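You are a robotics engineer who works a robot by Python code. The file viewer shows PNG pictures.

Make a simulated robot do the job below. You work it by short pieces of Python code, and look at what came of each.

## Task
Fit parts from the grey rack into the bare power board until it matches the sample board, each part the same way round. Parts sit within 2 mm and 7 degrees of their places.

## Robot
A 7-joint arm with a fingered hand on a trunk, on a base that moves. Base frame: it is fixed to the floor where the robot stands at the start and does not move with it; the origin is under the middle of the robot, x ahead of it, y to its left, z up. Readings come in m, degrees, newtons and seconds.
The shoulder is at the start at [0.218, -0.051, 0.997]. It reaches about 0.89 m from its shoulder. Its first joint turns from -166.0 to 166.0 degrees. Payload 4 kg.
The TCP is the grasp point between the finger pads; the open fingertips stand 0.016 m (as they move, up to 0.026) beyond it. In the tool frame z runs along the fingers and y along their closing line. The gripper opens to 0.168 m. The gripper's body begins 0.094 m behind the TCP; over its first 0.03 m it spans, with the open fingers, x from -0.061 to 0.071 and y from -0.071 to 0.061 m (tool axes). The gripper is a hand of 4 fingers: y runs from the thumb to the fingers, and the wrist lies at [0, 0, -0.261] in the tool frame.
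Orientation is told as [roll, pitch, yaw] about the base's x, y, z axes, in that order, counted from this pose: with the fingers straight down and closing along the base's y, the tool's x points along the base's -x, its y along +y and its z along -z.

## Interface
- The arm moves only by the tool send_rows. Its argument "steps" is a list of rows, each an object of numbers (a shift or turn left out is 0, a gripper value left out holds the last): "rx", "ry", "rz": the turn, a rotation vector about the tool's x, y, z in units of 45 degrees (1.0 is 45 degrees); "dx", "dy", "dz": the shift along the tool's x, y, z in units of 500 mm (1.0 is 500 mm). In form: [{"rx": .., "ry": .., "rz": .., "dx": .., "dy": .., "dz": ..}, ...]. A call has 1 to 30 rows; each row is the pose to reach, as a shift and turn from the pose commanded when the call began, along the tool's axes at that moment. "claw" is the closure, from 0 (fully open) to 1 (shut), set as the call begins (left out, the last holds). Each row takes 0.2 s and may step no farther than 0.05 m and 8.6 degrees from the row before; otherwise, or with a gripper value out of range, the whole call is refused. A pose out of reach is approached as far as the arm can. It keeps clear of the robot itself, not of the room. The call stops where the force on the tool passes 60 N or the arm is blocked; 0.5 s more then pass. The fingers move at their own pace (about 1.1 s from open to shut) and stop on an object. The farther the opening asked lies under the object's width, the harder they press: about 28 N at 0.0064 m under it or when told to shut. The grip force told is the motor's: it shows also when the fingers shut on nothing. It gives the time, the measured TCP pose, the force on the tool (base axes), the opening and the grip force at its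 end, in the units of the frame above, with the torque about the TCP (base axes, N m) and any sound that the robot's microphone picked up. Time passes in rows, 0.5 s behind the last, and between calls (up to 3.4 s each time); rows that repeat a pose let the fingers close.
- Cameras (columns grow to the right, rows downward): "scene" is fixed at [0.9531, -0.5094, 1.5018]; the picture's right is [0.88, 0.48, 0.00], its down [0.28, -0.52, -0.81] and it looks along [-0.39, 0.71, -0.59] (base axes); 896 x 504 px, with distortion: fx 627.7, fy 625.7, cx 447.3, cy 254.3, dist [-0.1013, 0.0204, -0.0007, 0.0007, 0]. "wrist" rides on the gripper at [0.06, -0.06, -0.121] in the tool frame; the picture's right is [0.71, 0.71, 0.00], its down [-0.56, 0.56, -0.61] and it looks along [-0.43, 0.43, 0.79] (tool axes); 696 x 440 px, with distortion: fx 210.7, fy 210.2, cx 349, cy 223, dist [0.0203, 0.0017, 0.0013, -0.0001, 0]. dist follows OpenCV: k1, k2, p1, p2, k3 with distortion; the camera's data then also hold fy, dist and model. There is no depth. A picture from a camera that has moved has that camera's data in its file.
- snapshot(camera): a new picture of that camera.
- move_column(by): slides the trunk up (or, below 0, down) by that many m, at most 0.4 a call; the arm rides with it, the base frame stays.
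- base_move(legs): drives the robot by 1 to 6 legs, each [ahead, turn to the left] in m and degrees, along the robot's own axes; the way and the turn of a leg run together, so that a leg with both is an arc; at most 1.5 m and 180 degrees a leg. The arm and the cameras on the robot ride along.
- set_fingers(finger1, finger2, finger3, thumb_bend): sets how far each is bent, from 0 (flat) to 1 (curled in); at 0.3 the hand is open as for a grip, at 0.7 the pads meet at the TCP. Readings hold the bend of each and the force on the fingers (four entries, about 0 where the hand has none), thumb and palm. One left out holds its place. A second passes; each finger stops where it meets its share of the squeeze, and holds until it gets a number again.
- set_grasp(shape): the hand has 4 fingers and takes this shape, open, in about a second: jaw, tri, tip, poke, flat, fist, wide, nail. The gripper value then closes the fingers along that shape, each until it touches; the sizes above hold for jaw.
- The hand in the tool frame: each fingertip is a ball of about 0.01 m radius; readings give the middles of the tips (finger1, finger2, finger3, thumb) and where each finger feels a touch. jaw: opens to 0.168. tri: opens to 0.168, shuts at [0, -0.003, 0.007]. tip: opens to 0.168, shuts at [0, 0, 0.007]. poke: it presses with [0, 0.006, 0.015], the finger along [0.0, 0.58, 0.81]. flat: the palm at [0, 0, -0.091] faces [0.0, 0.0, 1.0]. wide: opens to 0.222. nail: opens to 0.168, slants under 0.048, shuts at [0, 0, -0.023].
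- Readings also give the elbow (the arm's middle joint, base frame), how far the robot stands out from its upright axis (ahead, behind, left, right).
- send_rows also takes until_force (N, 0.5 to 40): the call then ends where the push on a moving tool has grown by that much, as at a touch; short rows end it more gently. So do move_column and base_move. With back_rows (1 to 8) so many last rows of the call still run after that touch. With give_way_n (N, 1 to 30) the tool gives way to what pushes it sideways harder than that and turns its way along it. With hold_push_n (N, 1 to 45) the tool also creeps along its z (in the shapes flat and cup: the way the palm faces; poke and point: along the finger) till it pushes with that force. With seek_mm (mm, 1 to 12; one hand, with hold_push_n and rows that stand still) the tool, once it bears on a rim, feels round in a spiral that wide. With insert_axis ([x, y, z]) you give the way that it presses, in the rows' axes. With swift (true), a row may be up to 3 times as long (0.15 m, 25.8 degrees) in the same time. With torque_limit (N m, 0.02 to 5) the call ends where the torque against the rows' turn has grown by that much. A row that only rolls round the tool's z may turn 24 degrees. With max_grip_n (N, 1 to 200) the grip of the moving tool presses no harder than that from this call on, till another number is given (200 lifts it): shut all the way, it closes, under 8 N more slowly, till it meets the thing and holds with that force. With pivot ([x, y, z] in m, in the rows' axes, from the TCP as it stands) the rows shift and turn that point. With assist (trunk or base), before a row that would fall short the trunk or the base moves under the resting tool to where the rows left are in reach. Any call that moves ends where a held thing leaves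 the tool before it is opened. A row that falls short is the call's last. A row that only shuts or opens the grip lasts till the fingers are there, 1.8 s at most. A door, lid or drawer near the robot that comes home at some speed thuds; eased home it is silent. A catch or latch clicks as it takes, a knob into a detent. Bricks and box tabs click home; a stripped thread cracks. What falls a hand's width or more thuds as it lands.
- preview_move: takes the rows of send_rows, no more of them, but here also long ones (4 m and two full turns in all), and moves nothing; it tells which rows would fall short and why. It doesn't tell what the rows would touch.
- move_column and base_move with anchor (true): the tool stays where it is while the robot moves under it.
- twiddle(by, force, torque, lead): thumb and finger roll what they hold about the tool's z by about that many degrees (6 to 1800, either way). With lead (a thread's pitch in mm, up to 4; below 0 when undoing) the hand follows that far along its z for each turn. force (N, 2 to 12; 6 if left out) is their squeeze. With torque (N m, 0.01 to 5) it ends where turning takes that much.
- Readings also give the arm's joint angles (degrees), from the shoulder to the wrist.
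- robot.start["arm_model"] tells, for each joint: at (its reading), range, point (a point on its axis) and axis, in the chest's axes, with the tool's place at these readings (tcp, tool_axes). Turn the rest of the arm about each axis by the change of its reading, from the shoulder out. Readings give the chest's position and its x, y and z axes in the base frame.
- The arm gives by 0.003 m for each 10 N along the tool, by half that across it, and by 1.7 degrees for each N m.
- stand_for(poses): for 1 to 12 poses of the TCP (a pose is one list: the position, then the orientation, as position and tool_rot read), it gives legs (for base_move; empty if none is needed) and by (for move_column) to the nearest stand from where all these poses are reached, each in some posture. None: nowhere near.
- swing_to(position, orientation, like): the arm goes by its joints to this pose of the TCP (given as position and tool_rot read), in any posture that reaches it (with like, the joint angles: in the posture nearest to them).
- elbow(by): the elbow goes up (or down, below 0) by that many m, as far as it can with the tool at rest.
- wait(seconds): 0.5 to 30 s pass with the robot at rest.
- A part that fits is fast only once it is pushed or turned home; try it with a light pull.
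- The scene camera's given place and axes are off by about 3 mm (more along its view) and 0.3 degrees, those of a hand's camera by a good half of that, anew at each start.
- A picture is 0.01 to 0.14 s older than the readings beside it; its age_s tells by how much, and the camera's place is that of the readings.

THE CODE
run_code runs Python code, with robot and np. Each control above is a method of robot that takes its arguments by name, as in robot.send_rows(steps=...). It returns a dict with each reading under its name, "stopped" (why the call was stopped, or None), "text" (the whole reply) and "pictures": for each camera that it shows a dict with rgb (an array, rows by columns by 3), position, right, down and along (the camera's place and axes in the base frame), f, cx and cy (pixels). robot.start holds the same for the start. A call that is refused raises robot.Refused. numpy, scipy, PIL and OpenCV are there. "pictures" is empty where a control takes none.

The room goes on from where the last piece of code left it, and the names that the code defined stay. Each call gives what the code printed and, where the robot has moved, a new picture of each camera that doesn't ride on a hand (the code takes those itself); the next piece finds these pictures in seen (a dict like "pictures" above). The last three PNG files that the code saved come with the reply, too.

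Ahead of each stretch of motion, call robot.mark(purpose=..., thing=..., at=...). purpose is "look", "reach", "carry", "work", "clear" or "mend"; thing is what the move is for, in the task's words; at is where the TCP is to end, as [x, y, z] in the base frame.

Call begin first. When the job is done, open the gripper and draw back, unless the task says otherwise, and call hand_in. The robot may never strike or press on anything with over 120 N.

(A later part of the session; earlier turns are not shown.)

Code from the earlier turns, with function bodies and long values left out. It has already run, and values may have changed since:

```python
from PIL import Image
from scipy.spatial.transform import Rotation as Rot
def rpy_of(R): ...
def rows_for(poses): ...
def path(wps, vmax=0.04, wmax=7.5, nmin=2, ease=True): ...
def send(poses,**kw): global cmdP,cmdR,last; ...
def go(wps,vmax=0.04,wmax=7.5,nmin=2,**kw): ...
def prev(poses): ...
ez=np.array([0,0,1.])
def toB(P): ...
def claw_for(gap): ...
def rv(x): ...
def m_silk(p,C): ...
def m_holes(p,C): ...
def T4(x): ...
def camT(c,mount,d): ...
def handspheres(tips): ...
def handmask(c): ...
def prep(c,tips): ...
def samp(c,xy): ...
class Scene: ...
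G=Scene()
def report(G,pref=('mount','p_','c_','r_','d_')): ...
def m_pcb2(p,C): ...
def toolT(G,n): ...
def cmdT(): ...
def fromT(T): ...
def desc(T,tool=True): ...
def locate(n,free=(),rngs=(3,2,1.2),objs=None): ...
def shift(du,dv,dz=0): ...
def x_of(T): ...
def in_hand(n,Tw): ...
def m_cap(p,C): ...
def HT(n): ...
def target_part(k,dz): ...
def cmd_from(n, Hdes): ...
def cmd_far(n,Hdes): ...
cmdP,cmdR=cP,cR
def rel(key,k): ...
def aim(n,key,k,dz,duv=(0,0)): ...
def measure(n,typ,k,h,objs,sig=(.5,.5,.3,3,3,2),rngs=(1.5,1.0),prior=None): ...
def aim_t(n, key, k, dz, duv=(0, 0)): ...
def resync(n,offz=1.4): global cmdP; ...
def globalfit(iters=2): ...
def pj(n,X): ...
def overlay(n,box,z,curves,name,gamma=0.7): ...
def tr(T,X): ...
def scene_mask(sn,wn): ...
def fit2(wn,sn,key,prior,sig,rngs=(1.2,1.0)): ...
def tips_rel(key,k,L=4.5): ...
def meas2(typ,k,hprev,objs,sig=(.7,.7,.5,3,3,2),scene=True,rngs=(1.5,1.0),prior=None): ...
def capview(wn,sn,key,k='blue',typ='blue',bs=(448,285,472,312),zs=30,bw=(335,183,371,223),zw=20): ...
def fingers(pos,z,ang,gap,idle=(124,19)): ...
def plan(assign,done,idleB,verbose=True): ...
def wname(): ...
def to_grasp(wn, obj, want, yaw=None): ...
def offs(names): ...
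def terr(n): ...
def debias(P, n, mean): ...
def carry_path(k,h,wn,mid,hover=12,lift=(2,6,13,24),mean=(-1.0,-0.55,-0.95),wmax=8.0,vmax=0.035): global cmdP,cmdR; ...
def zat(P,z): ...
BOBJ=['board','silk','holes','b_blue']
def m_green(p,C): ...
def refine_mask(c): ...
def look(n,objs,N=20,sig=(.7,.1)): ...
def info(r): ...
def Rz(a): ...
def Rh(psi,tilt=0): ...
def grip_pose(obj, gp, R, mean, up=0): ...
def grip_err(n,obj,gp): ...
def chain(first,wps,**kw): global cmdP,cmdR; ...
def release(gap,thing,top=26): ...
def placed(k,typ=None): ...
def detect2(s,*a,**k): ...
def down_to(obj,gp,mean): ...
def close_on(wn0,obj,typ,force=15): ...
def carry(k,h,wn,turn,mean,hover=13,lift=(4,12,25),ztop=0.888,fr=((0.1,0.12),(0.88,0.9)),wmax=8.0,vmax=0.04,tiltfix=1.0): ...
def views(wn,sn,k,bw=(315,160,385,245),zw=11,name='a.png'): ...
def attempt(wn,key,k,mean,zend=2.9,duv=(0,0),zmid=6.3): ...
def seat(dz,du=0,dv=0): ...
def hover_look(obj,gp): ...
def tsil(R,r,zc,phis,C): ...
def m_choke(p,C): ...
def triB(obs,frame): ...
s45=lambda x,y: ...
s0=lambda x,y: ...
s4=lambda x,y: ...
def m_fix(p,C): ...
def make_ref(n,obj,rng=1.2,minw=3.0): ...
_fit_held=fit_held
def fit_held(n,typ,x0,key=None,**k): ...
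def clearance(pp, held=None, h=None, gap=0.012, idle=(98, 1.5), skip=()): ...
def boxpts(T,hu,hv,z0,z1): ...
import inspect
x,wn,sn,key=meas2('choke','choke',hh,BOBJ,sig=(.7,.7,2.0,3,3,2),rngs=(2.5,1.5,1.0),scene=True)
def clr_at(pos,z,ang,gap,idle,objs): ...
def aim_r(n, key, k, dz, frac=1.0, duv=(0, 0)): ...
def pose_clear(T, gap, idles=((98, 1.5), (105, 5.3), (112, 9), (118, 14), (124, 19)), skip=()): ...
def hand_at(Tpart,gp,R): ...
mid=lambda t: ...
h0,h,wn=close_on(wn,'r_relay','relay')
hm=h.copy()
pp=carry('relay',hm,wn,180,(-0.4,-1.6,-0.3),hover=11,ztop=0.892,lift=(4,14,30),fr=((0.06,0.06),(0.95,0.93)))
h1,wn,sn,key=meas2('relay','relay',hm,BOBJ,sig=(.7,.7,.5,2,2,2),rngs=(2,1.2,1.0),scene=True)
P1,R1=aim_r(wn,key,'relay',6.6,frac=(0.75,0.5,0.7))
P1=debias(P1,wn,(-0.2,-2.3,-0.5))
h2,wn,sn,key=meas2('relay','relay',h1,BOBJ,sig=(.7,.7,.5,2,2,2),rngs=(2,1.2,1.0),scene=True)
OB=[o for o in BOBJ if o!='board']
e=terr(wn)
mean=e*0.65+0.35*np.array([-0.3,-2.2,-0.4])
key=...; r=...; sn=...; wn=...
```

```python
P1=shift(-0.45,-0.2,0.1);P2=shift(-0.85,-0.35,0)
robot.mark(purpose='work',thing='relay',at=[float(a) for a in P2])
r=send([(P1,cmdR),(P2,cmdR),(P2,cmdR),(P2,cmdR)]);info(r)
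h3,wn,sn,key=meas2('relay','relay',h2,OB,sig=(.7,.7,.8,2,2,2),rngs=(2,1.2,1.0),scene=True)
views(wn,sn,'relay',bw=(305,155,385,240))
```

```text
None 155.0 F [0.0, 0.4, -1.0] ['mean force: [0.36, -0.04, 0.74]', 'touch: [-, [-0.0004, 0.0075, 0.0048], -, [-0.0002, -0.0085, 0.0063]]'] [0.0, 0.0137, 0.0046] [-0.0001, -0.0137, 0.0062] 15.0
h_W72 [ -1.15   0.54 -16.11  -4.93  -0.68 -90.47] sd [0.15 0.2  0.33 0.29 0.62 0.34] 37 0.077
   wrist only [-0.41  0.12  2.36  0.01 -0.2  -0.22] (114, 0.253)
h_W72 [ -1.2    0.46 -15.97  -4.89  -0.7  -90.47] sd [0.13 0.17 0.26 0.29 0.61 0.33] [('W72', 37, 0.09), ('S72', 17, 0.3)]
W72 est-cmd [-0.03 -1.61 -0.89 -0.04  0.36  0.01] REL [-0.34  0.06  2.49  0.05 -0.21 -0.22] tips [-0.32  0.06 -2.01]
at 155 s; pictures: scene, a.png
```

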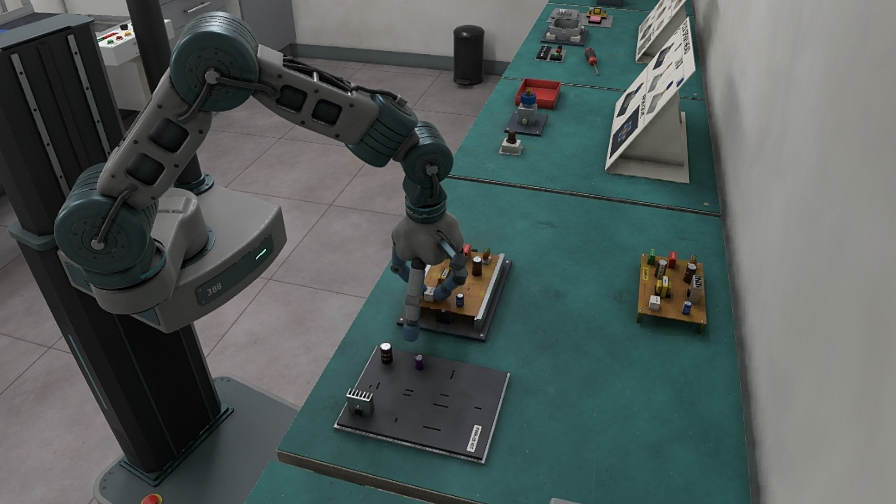

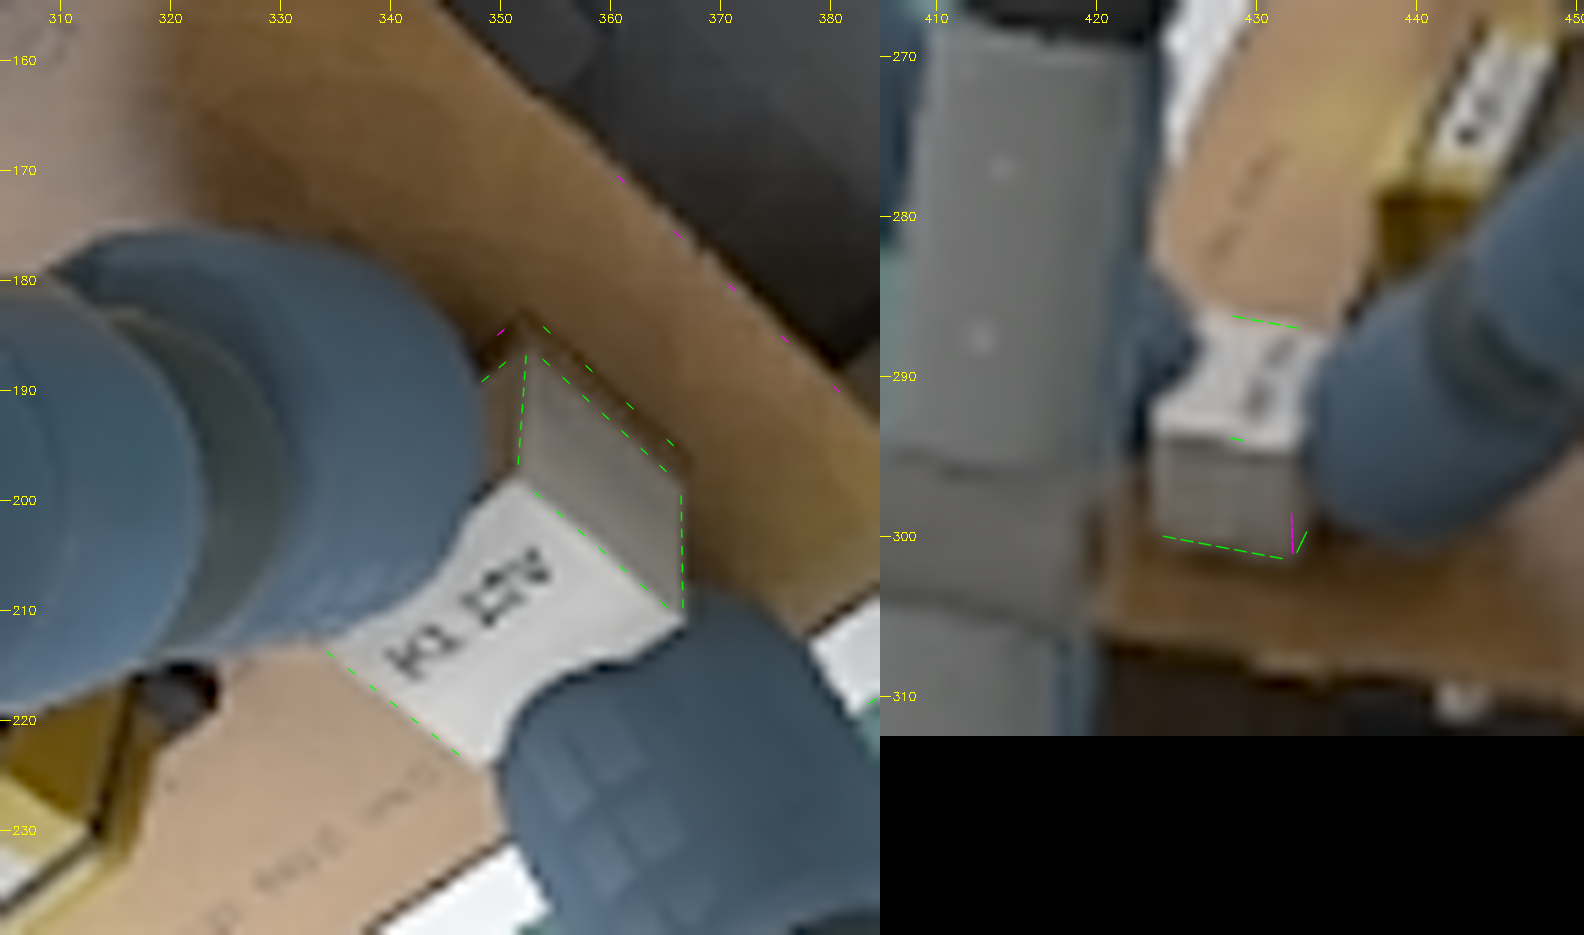

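```python
robot.mark(purpose='work',thing='relay',at=[float(a) for a in shift(0.15,0,-3.7)])
r=seat(3.7,0.15,0)
h4,wn,sn,key=meas2('relay','relay',h2,OB,sig=(.7,.7,.8,2,2,2),rngs=(2,1.2,1.0),scene=True)
views(wn,sn,'relay',bw=(305,155,385,240))
print(r['fingertips'],r['finger forces'])
for dt,dy,dz in((0,0,0),(-1,0,0.6),(-1,2,0.6),(-1,-2,0.6),(-2,3,5),(-2,-3,5)):
    T=HT(wn)@T4([0,0,dz,0,0,0]);Tt=toolT(G,wn).copy();D=np.eye(4);D[:3,:3]=rv([0,dt,dy]);T=Tt@D@np.linalg.inv(Tt)@T
    print(dt,dy,dz,pose_clear(T,22))
```

```text
None 155.9 F [-1.4, -0.9, 2.8] ['mean force: [-0.35, -0.46, 3.42]', 'touch: [-, [-0.0006, 0.0079, 0.0054], -, [-0.0002, -0.0074, 0.0054]]'] [0.0, 0.0137, 0.0046] [-0.0001, -0.0137, 0.0062] 14.9
h_W73 [ -1.76   0.06 -15.27  -6.33  -1.46 -90.82] sd [0.15 0.2  0.33 0.29 0.5  0.34] 38 0.138
   wrist only [ 0.8  -0.1   0.68 -1.42 -1.06 -0.58] (111, 0.274)
h_W73 [ -1.77   0.04 -15.23  -6.26  -1.43 -90.83] sd [0.13 0.18 0.27 0.29 0.49 0.34] [('W73', 38, 0.12), ('S73', 15, 0.37)]
W73 est-cmd [ 0.52 -1.14  0.36 -0.16  0.39  0.05] REL [ 0.82 -0.11  0.72 -1.35 -1.03 -0.58] tips [ 0.9  -0.21 -3.78]
[[0.0977, 0.0004, 0.0046], [0.0, 0.0137, 0.0046], [-0.0984, 0.0002, 0.0056], [-0.0001, -0.0137, 0.0062]] [0.0, 14.2, 0.0, 0.0, 13.5, 0.1]
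0 0 0 ({'r_capA': 13.9, 'r_purple': 15.9, 'b_blue': 3.2, 'b_green': 0.2, 'b_trafo': 15.0, 'b_red': 13.3}, 826.3)
-1 0 0.6 ({'r_capA': 13.2, 'r_purple': 15.1, 'b_blue': 3.5, 'b_green': 2.4, 'b_trafo': 15.0, 'b_red': 14.5}, 825.2)
-1 2 0.6 ({'r_capA': 9.5, 'r_purple': 18.1, 'b_blue': 3.4, 'b_green': 4.1, 'b_trafo': 15.7, 'b_red': 11.3}, 825.2)
-1 -2 0.6 ({'r_capA': 17.0, 'r_purple': 12.4, 'b_blue': 3.7, 'b_green': 1.9, 'b_trafo': 14.2, 'b_red': 17.8}, 825.2)
-2 3 5 ({'r_capA': 8.5, 'r_purple': 20.7, 'b_blue': 5.9, 'b_green': 10.0, 'b_trafo': 16.5, 'b_red': 13.4}, 827.9)
-2 -3 5 ({'r_capA': 19.6, 'r_purple': 12.5, 'b_blue': 6.2, 'b_green': 7.8, 'b_trafo': 14.3, 'b_red': 22.0}, 827.9)
at 156 s; pictures: scene, a.png
```

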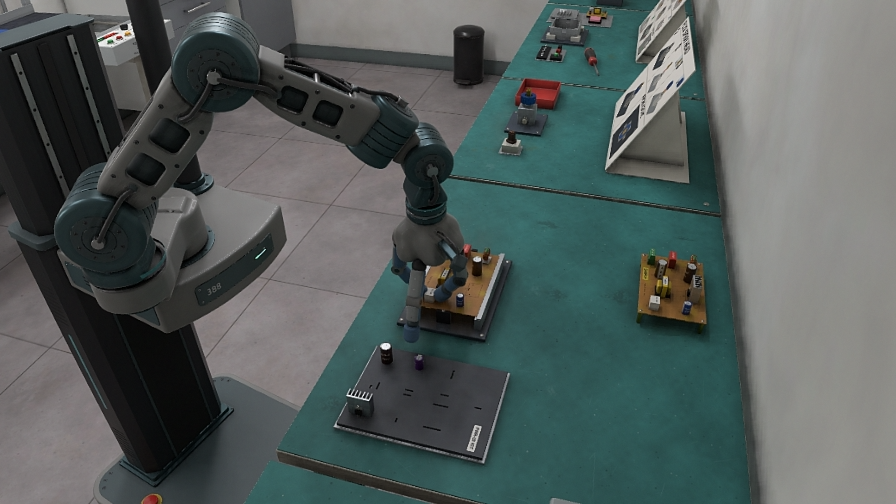

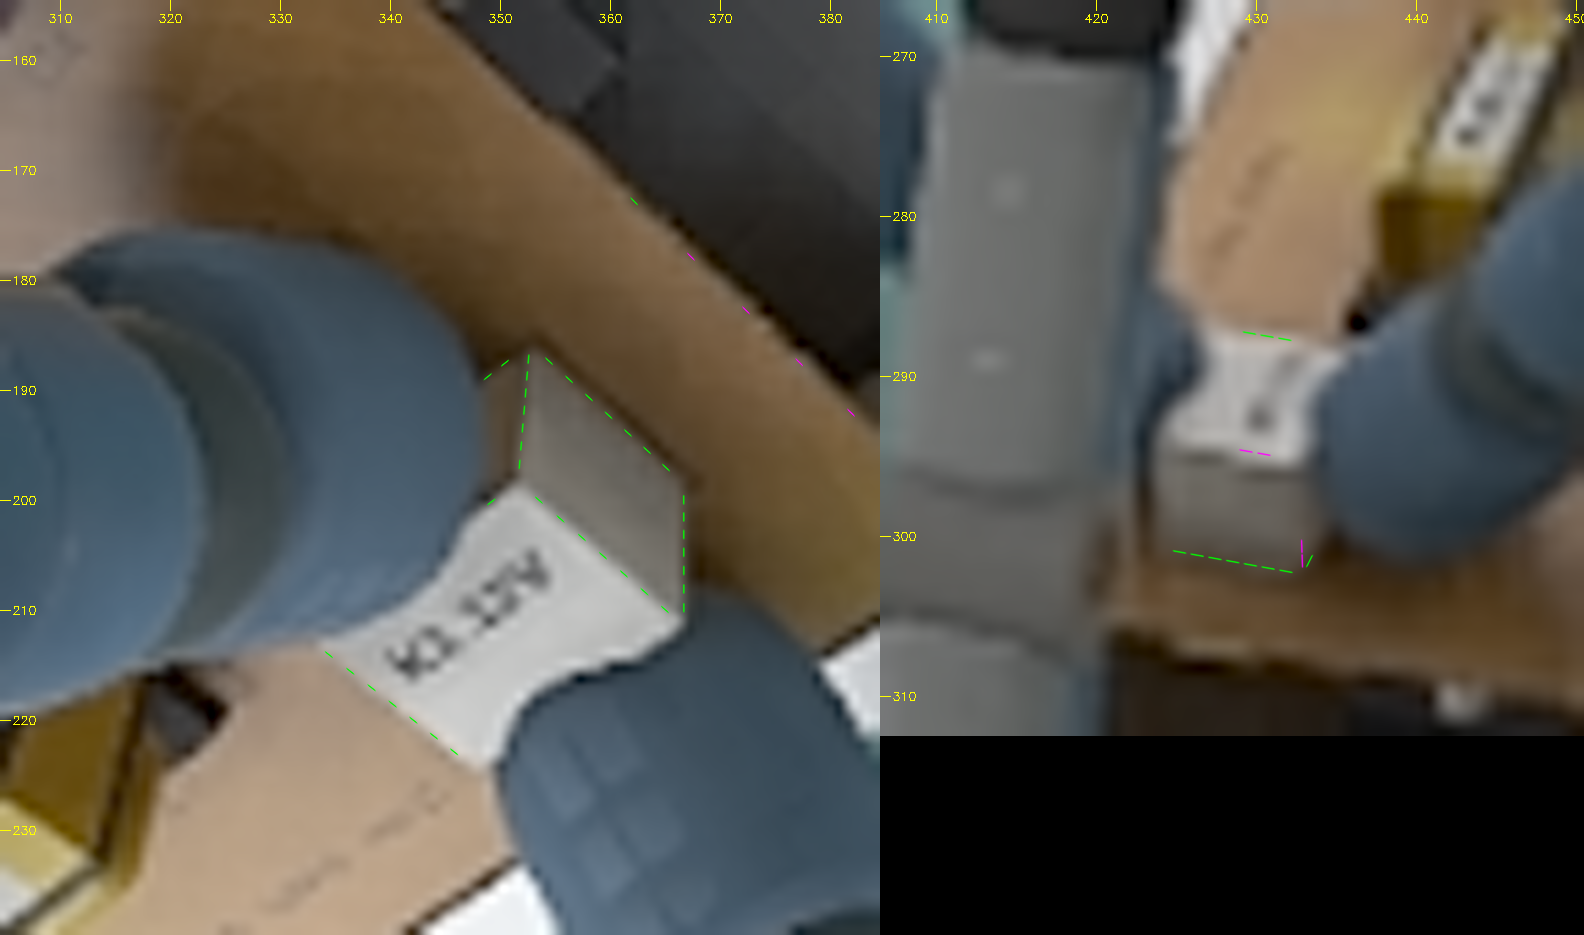

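```python
p0=cmdP.copy();R_=cmdR.copy()
robot.mark(purpose='clear',thing='relay',at=[float(a) for a in p0+ez*0.034])
r=send([(p0+ez*z/1000,R_@rv([0,t,y])) for z,t,y in((0.8,-1.0,1.5),(6,-1.8,2.2),(19,-1.8,2.5),(34,-1.0,3.0))],claw=claw_for(0.023));info(r);print([l for l in r['text'].split('\n') if 'sound' in l or 'force' in l])
placed('relay')
wn=wname();c=look(wn,BOBJ);print(wn,locate(wn,objs=[o for o in BOBJ if o!='board']))
Image.fromarray(G.draw(wn,(270,130,420,270),8,None)).save('a.png')
for tilt in(0,3,4,5,6,7):
    gp=(0.65,0,28)
    Tr=hand_at(G.pose('r_sink'),gp,Rh(0,tilt));Tb=target_part('sink',0)@np.linalg.inv(G.pose('r_sink'))@Tr
    print(tilt,'rack',pose_clear(Tr,30,skip=('r_sink',)),'board',pose_clear(Tb,24,skip=('r_sink',)))
```

```text
None 157.2 F [-0.2, -0.4, 0.3] [] [0.0006, 0.0196, 0.006] [0.0, -0.0208, 0.0068] 0.0
['ft_force: [-0.2, -0.4, 0.3]', 'gripper_force: 0.0', 'finger forces: [0.0, 0.0, 0.0, 0.1, 0.0, 0.0]']
W74 (100, 0.207)
0 rack ({}, 830.2) board ({'b_trafo': 7.6, 'b_choke': -3.2, 'b_red': 20.8}, 851.2)
3 rack ({}, 826.6) board ({'b_trafo': 7.6, 'b_choke': 0.8, 'b_red': 23.1}, 847.5)
4 rack ({}, 824.9) board ({'b_trafo': 7.6, 'b_choke': 2.3, 'b_red': 23.9}, 845.8)
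5 rack ({}, 823.1) board ({'b_trafo': 7.6, 'b_choke': 3.8, 'b_red': 24.9}, 844.1)
6 rack ({}, 821.4) board ({'b_trafo': 7.6, 'b_choke': 5.4}, 842.4)
7 rack ({}, 819.7) board ({'b_trafo': 7.6, 'b_choke': 7.0}, 840.7)
at 157 s; pictures: scene, a.png
```

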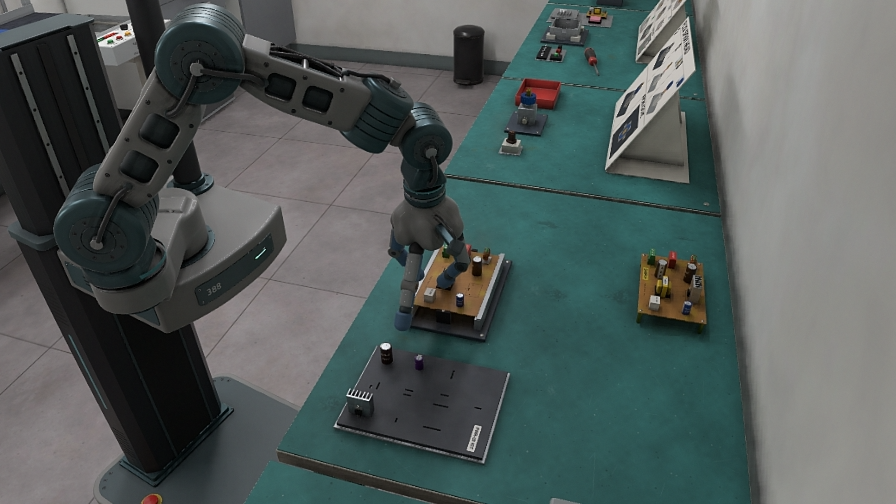

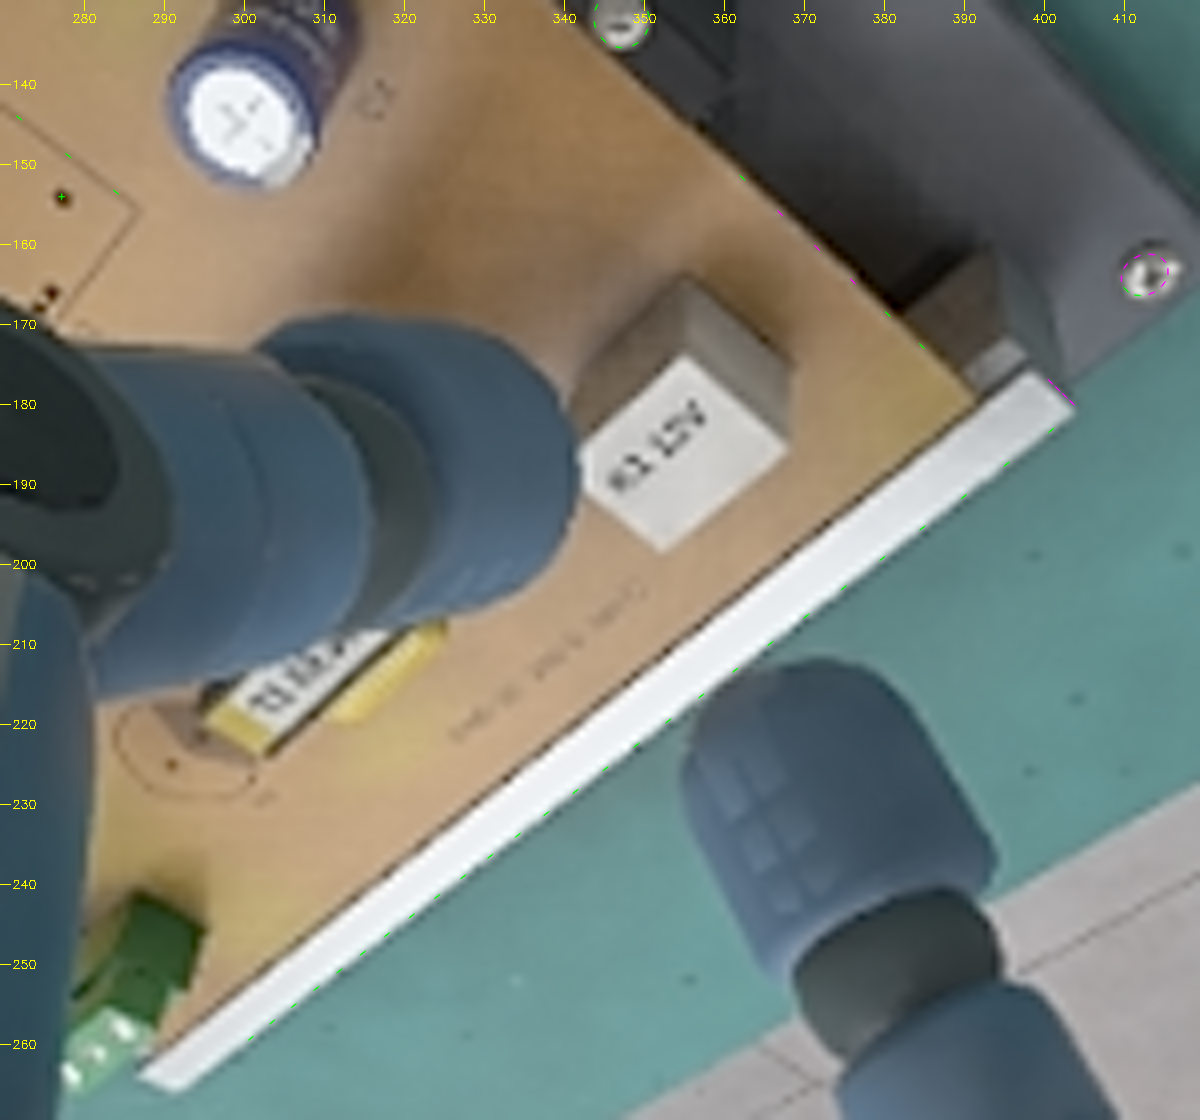

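```python
GP=(0.65,0,28)
Rg=Rh(0.24,6.0);Ph=grip_pose('r_sink',GP,Rg,(-0.6,-0.6,-0.6),24)
p0=cmdP.copy();R_=cmdR.copy();mid=lambda t:R_@rv(Rot.from_matrix(R_.T@Rg).as_rotvec(degrees=True)*t)
wps=[(zat(p0+(Ph-p0)*0.1,0.892),mid(0.1)),(zat(p0+(Ph-p0)*0.55,0.894),mid(0.55)),(zat(p0+(Ph-p0)*0.94,0.882),mid(0.95)),(Ph,Rg)]
pp=path(wps);cl=clearance(pp,None,None,0.032,(124,19));print(len(pp),toB(Ph),cl)
t=robot.preview_move(steps=rows_for(pp))['text'];print(t)
if min(cl.values())>6 and 'every row' in t:
    robot.mark(purpose='reach',thing='heat sink',at=[float(a) for a in Ph-ez*0.024])
    r=send(pp,claw=claw_for(0.032));info(r)
    wn=hover_look('r_sink',GP)
    Image.fromarray(G.draw(wn,(290,130,420,250),9,None)).save('a.png')
```

```text
14 [ -56.14 -293.82    0.87] {'r_capA': 34.0, 'r_purple': 46.3, 'r_sink': 15.6, 'b_blue': 23.5, 'b_green': 48.3, 'b_trafo': 27.6, 'b_c2': 44.4, 'b_choke': 63.0, 'b_red': 49.5, 'b_relay': 24.5}
every row is in reach
fingertips at the last pose, as now bent (base frame): [[0.46, -0.094, 0.892], [0.571, -0.048, 0.865], [0.69, -0.042, 0.865], [0.58, -0.088, 0.864]]
None 160.5 F [-0.7, -0.5, -0.1] [] [0.0002, 0.0255, 0.0061] [0.0, -0.0265, 0.007] 0.1
W75 (179, 0.181) est-cmd [-1.29 -1.16  0.08  0.07 -0.15  0.09] [  3.1    0.48 -24.49]
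at 160 s; pictures: scene, a.png
```

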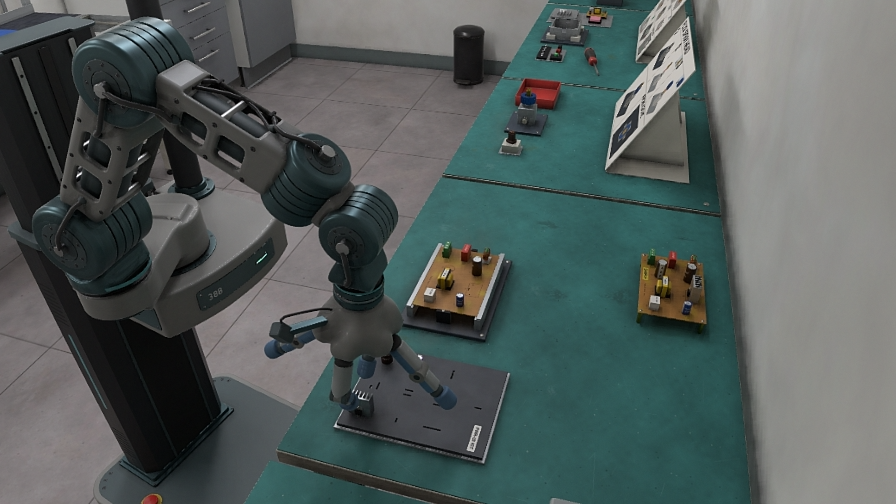

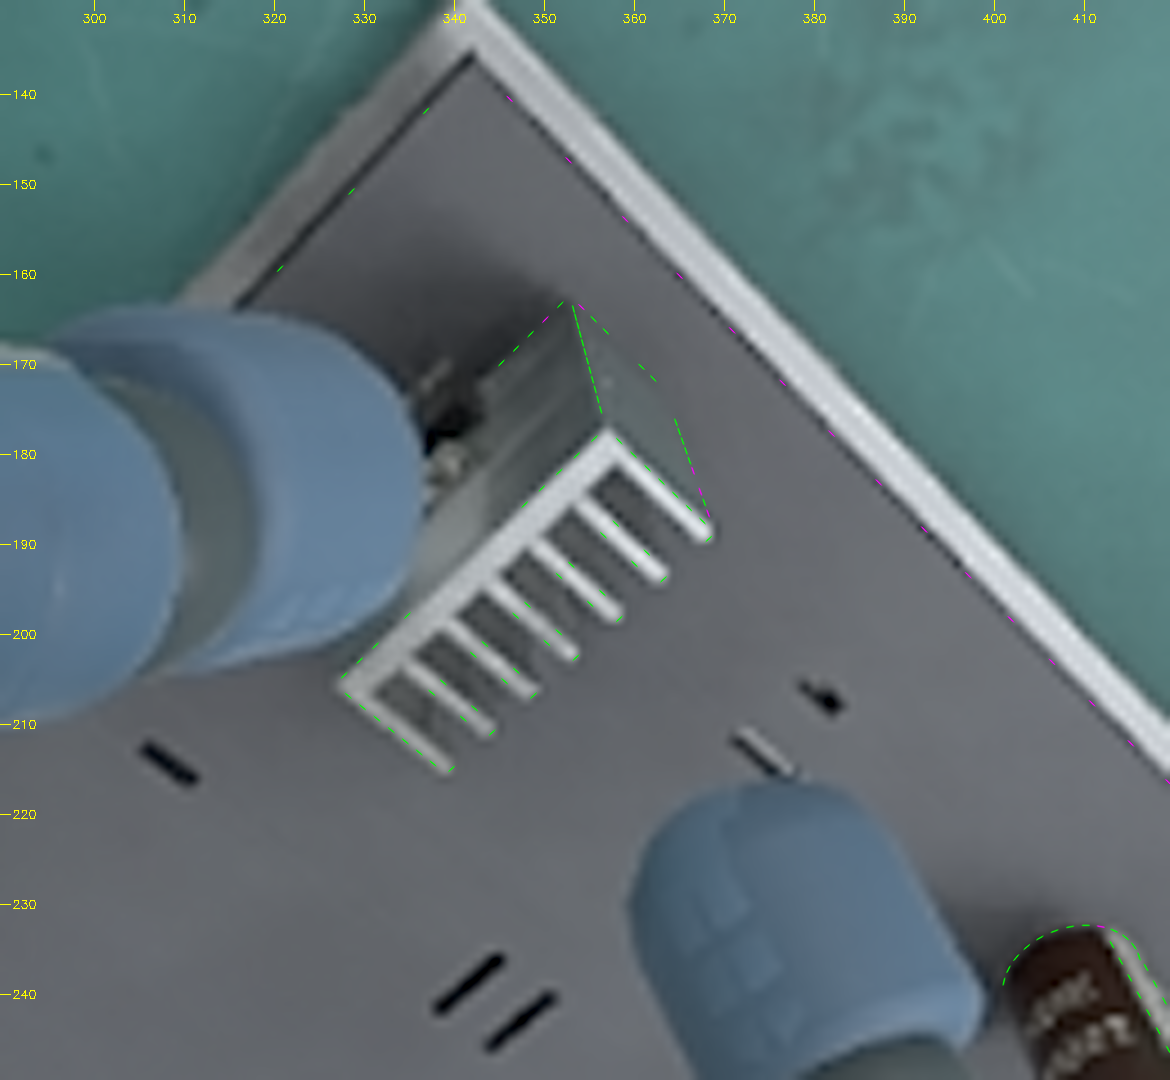

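```python
GP=(0.6,2.7,28)
wn,e=down_to('r_sink',GP,(-1.2,-1.0,-0.4))
Image.fromarray(G.draw(wn,(300,160,400,260),10,None)).save('a.png')
```

```text
None 162.0 F [1.2, 0.6, -0.5] [] [0.0002, 0.0255, 0.0061] [0.0, -0.0265, 0.007] 0.1
W76 (164, 0.182) est-cmd [-0.36 -1.08 -0.6   0.08 -0.02  0.15] grip err [-0.86  0.08  0.11]
at 162 s; pictures: scene, a.png
```

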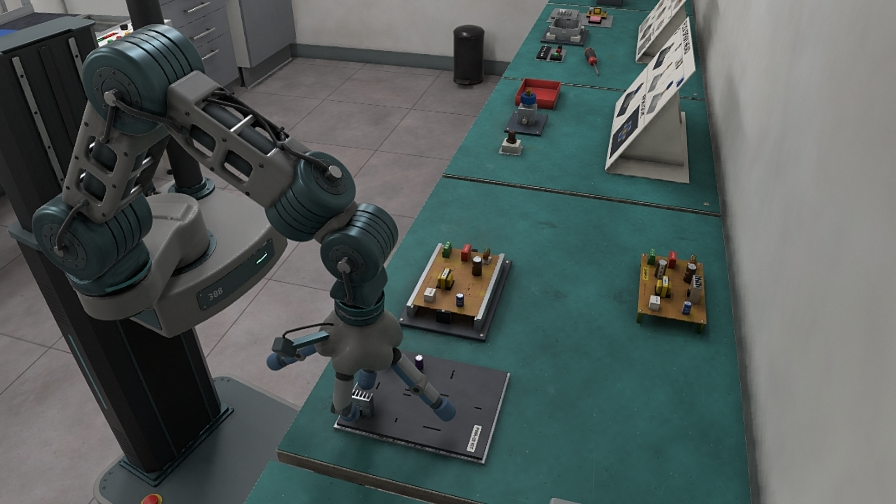

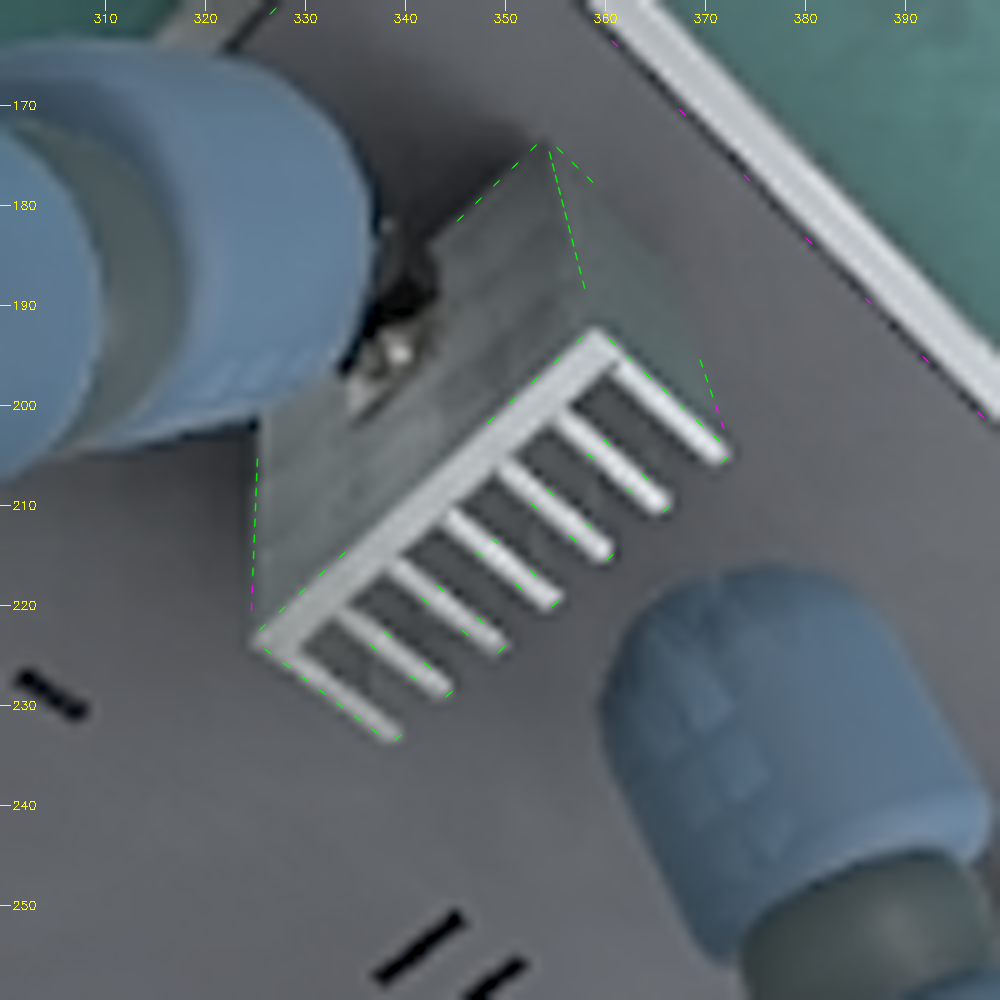

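```python
wn0=wn
h0,h,wn=close_on(wn,'r_sink','sink')
Image.fromarray(G.draw(wn,(300,160,400,260),10,None)).save('a.png')
pp=carry('sink',h,wn,-90,(-0.7,-0.6,-0.8),hover=12,ztop=0.908,lift=(4,12,28),fr=((0.12,0.1),(0.95,0.95)));print(clearance(pp,True,h,gap=0.014));prev(pp)
```

```text
before [  4.73  -0.23 -33.47  -5.77   0.1   89.31]
None 163.5 F [0.3, 0.0, 0.0] ['mean force: [0.07, -0.28, 0.11]', 'touch: [-, [0.0001, 0.0094, 0.006], -, [0.0002, -0.0062, 0.0063]]'] [0.0003, 0.0148, 0.0056] [-0.0003, -0.0119, 0.0051] 15.4
[0.13, 0.68, 0.13, 0.68] [0.1, 13.4, 0.1, 0.0, 14.1, 0.0]
W77 (59, 0.27)
h_W77 [  4.44   1.2  -32.15  -4.97  -1.77  90.1 ] sd [0.16 0.13 0.18 0.2  0.22 0.26] 66 0.176
in rack [ 1.11 -0.43  1.53  0.64 -1.81  0.98]
rest of turn [ 1.81 -0.81  0.74]
17 [ 36.01 -14.13   0.88] [ -1.88   5.18 -77.89]
{'r_capA': 34.6, 'r_purple': 39.7, 'b_blue': 17.1, 'b_green': 58.5, 'b_trafo': 19.4, 'b_c2': 25.2, 'b_choke': 16.3, 'b_red': 32.8, 'b_relay': 37.3}
every row is in reach
fingertips at the last pose, as now bent (base frame): [[0.581, 0.336, 0.894], [0.619, 0.229, 0.872], [0.629, 0.113, 0.873], [0.593, 0.223, 0.873]]
at 163 s; pictures: scene, a.png
```

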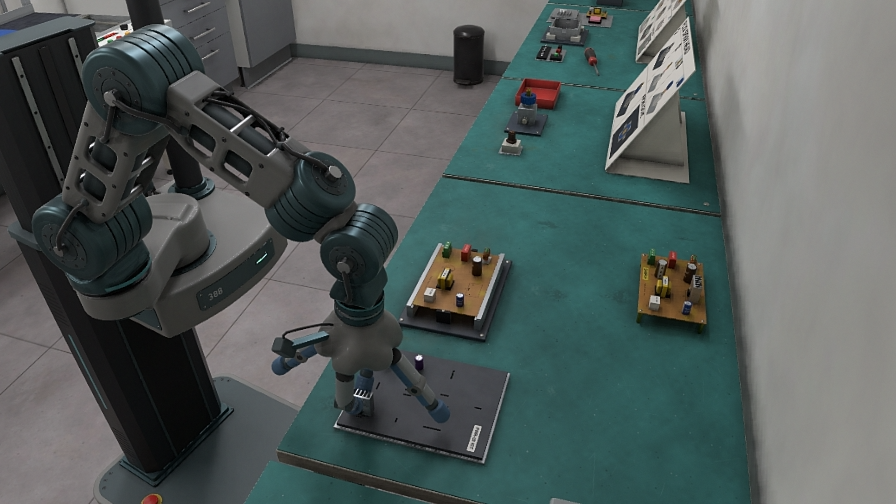

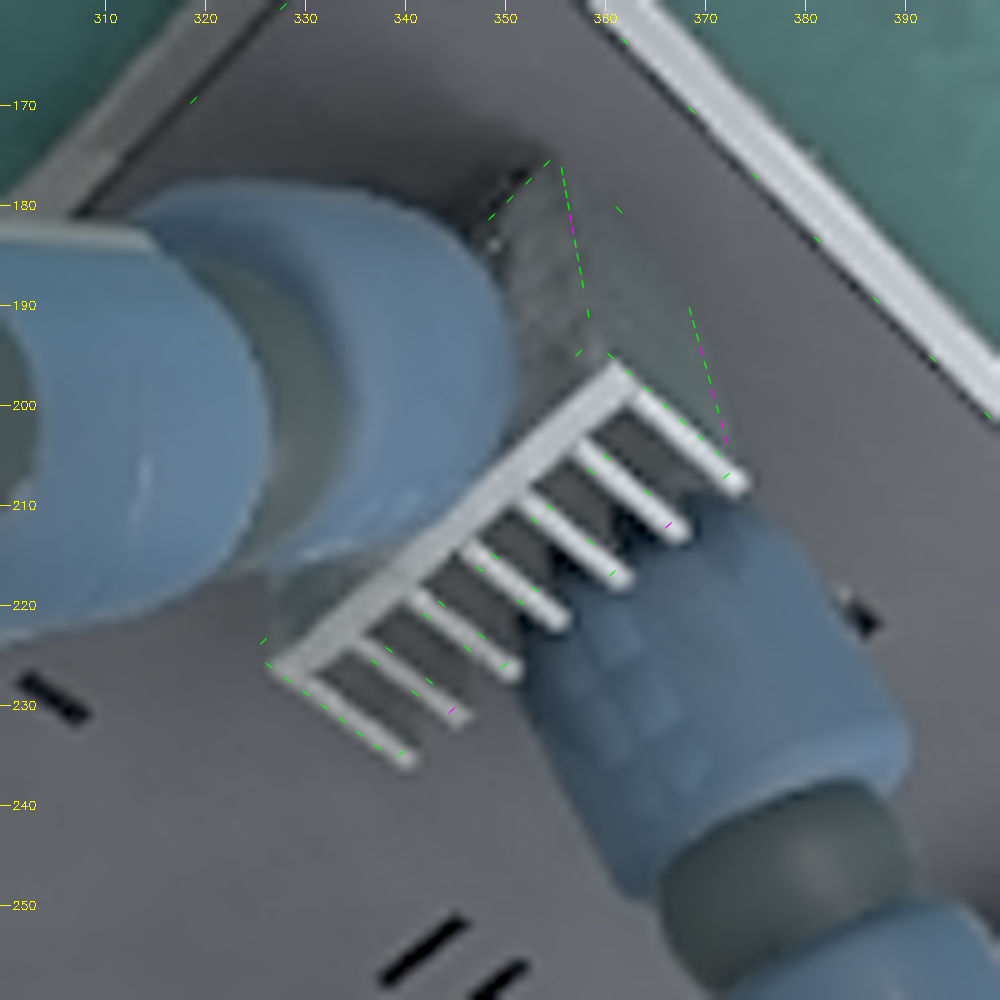

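```python
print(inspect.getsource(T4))
best=[]
for dy,ry in((0.3,3.5),(1.2,2.0),(2.2,0),(0,5)):
    x0=h0.copy();x0[1]+=dy;x0[4]+=ry;x0[2]+=0.5
    x=_fit_held(wn,'sink',x0,sig=(1,1.5,1,3,4,3),rngs=(1.8,1.2,1.0,1.0))
    o=[o for o in G.obs if o['n']==wn and o['o']=='h_'+wn][0];rs=G.res(o);best.append((int((np.abs(rs)<0.35).sum()),x));print('  ',best[-1][0],x_of(np.linalg.inv(G.pose('r_sink'))@G.pose('h_'+wn)))
x=max(best,key=lambda b:b[0])[1]
h=_fit_held(wn,'sink',x,sig=(1,1.5,1,3,4,3),rngs=(1.2,1.0))
Image.fromarray(G.draw(wn,(310,160,390,245),12,None)).save('a.png')
```

```text
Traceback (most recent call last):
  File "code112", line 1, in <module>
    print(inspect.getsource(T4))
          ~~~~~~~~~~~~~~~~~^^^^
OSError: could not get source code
at 163 s; pictures: none, as the robot has not moved
```

```python
best=[]
for dy,ry in((0.3,3.5),(1.2,2.0),(2.2,0),(0,5)):
    x0=h0.copy();x0[1]+=dy;x0[4]+=ry;x0[2]+=0.5
    x=_fit_held(wn,'sink',x0,sig=(1,1.5,1,3,4,3),rngs=(1.8,1.2,1.0,1.0))
    o=[o for o in G.obs if o['n']==wn and o['o']=='h_'+wn][0];rs=G.res(o);best.append((int((np.abs(rs)<0.35).sum()),x));print('  ',best[-1][0],x_of(np.linalg.inv(G.pose('r_sink'))@G.pose('h_'+wn)))
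x=max(best,key=lambda b:b[0])[1]
h=_fit_held(wn,'sink',x,sig=(1,1.5,1,3,4,3),rngs=(1.2,1.0))
Image.fromarray(G.draw(wn,(310,160,390,245),12,None)).save('a.png')
```

```text
h_W77 [  4.56   0.77 -31.84  -5.34   1.61  89.13] sd [0.15 0.14 0.2  0.19 0.18 0.22] 63 0.127
   59 [ 0.67 -0.58  1.83  0.27  1.66  0.18]
h_W77 [  4.56   0.78 -31.84  -5.35   1.6   89.13] sd [0.15 0.14 0.2  0.19 0.18 0.22] 63 0.126
   59 [ 0.69 -0.58  1.82  0.27  1.65  0.19]
h_W77 [  4.57   0.79 -31.85  -5.35   1.59  89.14] sd [0.15 0.14 0.2  0.19 0.18 0.22] 63 0.127
   59 [ 0.7  -0.59  1.81  0.26  1.64  0.19]
h_W77 [  5.45   2.33 -36.15  -4.17   2.45  90.02] sd [0.17 0.15 0.24 0.21 0.19 0.24] 63 0.236
   46 [ 2.25 -1.02 -2.54  1.45  2.41  1.11]
h_W77 [  4.69   0.82 -31.88  -5.54   1.56  89.01] sd [0.14 0.14 0.2  0.19 0.18 0.22] 64 0.117
at 163 s; pictures: a.png
```

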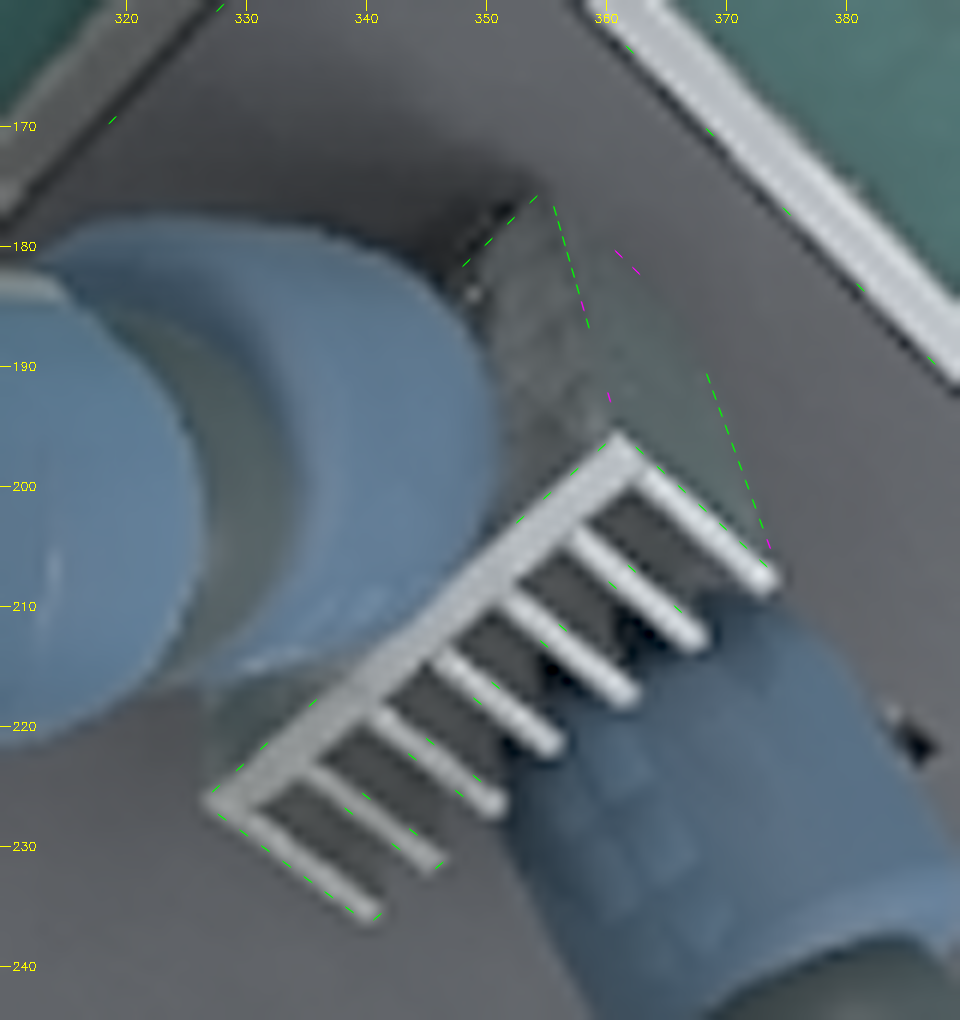

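```python
pp=carry('sink',h,wn,-90,(-0.7,-0.6,-0.8),hover=12,ztop=0.903,lift=(4,12,28),fr=((0.12,0.1),(0.95,0.95)));cl=clearance(pp,True,h,gap=0.014);print(cl)
t=robot.preview_move(steps=rows_for(pp))['text'];print(t)
if min(cl.values())>8 and 'every row' in t:
    robot.mark(purpose='carry',thing='heat sink',at=[float(a) for a in pp[-1][0]-ez*0.012])
    r=send(pp);info(r)
    OB=[o for o in BOBJ if o!='board']
    h1,wn,sn,key=meas2('sink','sink',h,OB,sig=(.7,.7,.6,2,2,2),rngs=(1.8,1.2,1.0),scene=True)
    views(wn,sn,'sink',bw=(305,150,390,240),zw=10)
```

```text
rest of turn [-1.52 -0.26 -0.54]
17 [ 34.37 -14.19   0.88] [  1.57   5.73 -76.62]
{'r_capA': 30.1, 'r_purple': 35.2, 'b_blue': 12.4, 'b_green': 53.6, 'b_trafo': 17.5, 'b_c2': 25.2, 'b_choke': 16.9, 'b_red': 30.9, 'b_relay': 33.5}
every row is in reach
fingertips at the last pose, as now bent (base frame): [[0.577, 0.335, 0.894], [0.618, 0.229, 0.872], [0.629, 0.113, 0.872], [0.591, 0.223, 0.872]]
None 167.5 F [-0.4, -0.1, 0.3] ['touch: [-, [-0.0003, 0.0087, 0.0066], -, [-0.0003, -0.0056, 0.0067]]'] [0.0003, 0.0148, 0.0056] [-0.0003, -0.0119, 0.0051] 14.6
h_W78 [  4.68   0.98 -31.79  -5.24   0.74  89.65] sd [0.09 0.13 0.19 0.13 0.18 0.17] 73 0.111
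   wrist only [-0.24  0.13 11.37  0.47 -0.46  0.65] (99, 0.161)
h_W78 [  4.86   1.34 -32.16  -5.24   0.54  89.96] sd [0.08 0.11 0.12 0.13 0.17 0.16] [('W78', 74, 0.23), ('S78', 26, 0.38)]
W78 est-cmd [-0.84 -0.59 -1.52 -0.43  0.19  0.01] REL [ 0.14 -0.01 10.98  0.47 -0.69  0.94] tips [0.19 0.03 6.48]
at 168 s; pictures: scene, a.png
```

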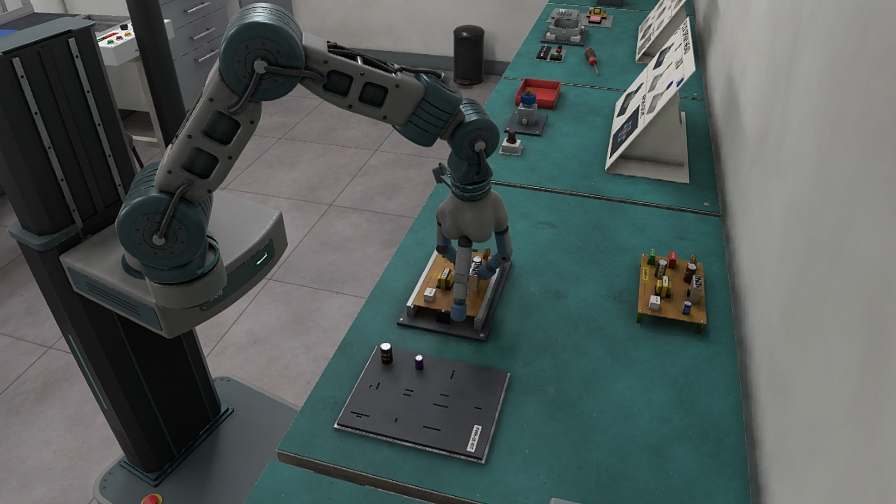

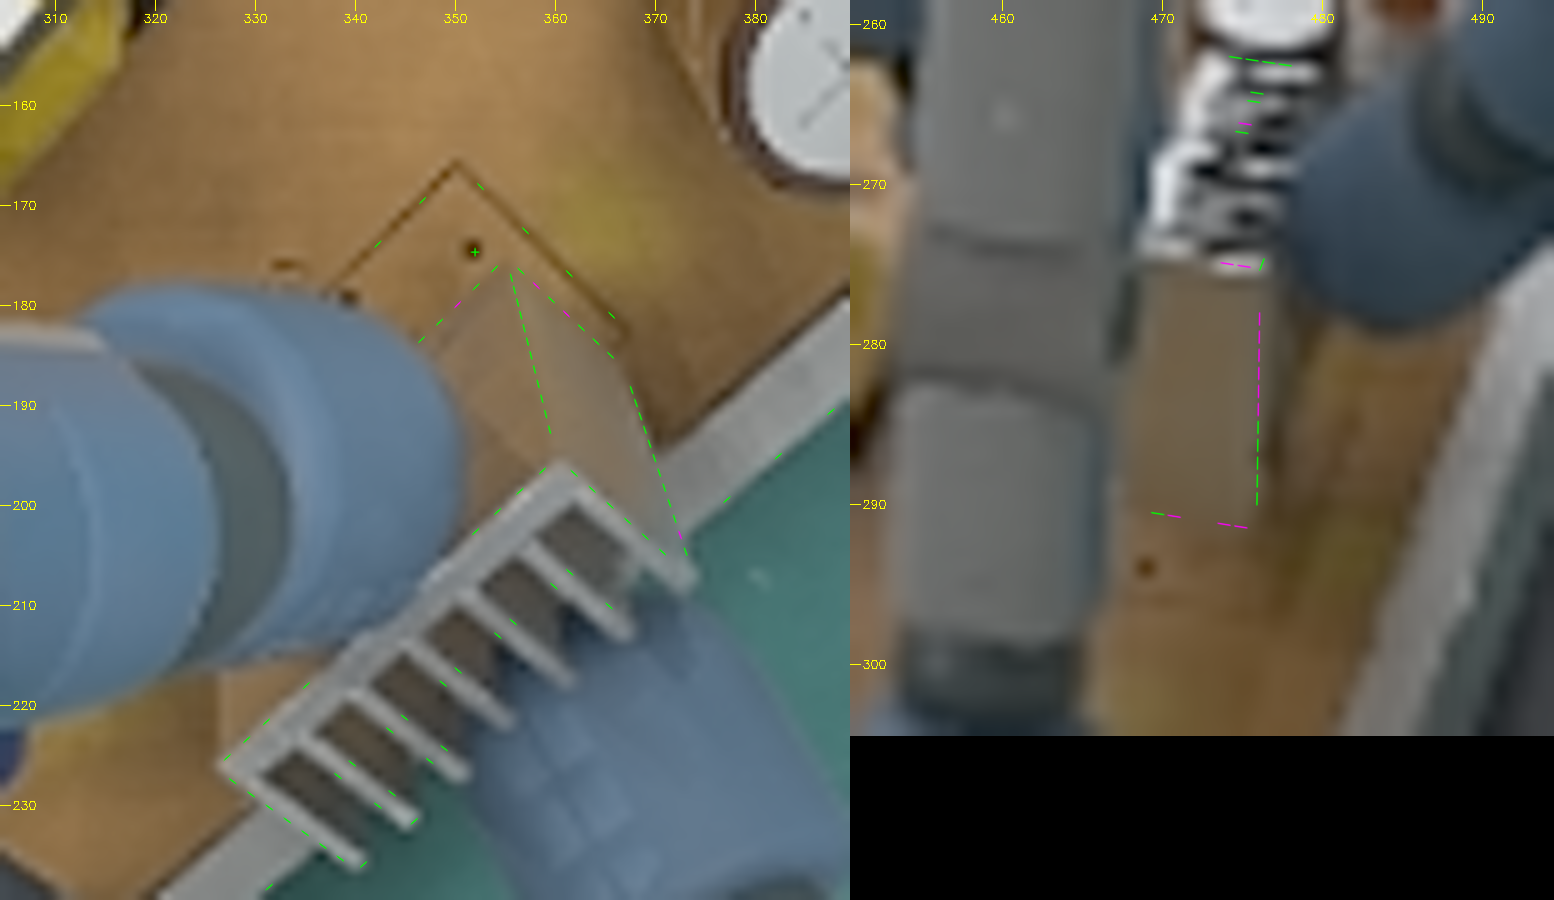

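```python
hw=np.array([4.68,0.98,-31.79,-5.24,0.74,89.65]);G.x[key]=0.7*hw+0.3*h1;h1=G.x[key].copy()
P1,R1=aim_r(wn,key,'sink',6.8,frac=(0.6,0.6,0.9));P1=debias(P1,wn,(-0.85,-0.6,-1.2))
print((toB(P1)-toB(cmdP))*[1,1,1000],rpy_of(R1))
r=go([(P1,R1)],vmax=0.003);info(r)
h2,wn,sn,key=meas2('sink','sink',h1,OB,sig=(.7,.7,.6,2,2,2),rngs=(1.5,1.2,1.0),scene=False)
views(wn,sn,'sink',bw=(305,150,390,240),zw=10)
```

```text
[ 0.31  0.09 -4.76] [  1.25   5.45 -77.32]
None 168.4 F [0.5, 0.3, -0.6] ['touch: [-, [-0.0004, 0.0091, 0.0058], -, [0.0009, -0.0056, 0.0068]]'] [0.0003, 0.0148, 0.0056] [-0.0003, -0.0119, 0.0051] 14.5
h_W79 [  4.95   1.3  -31.99  -5.54   0.38  89.56] sd [0.1  0.15 0.19 0.13 0.2  0.18] 73 0.149
   wrist only [ 0.46 -0.12  7.42 -0.3  -0.99  0.11] (96, 0.163)
W79 est-cmd [-0.89 -0.39 -0.49  0.08  0.    0.29] REL [ 0.46 -0.12  7.42 -0.3  -0.99  0.11] tips [ 0.53 -0.14  2.92]
at 168 s; pictures: scene, a.png
```

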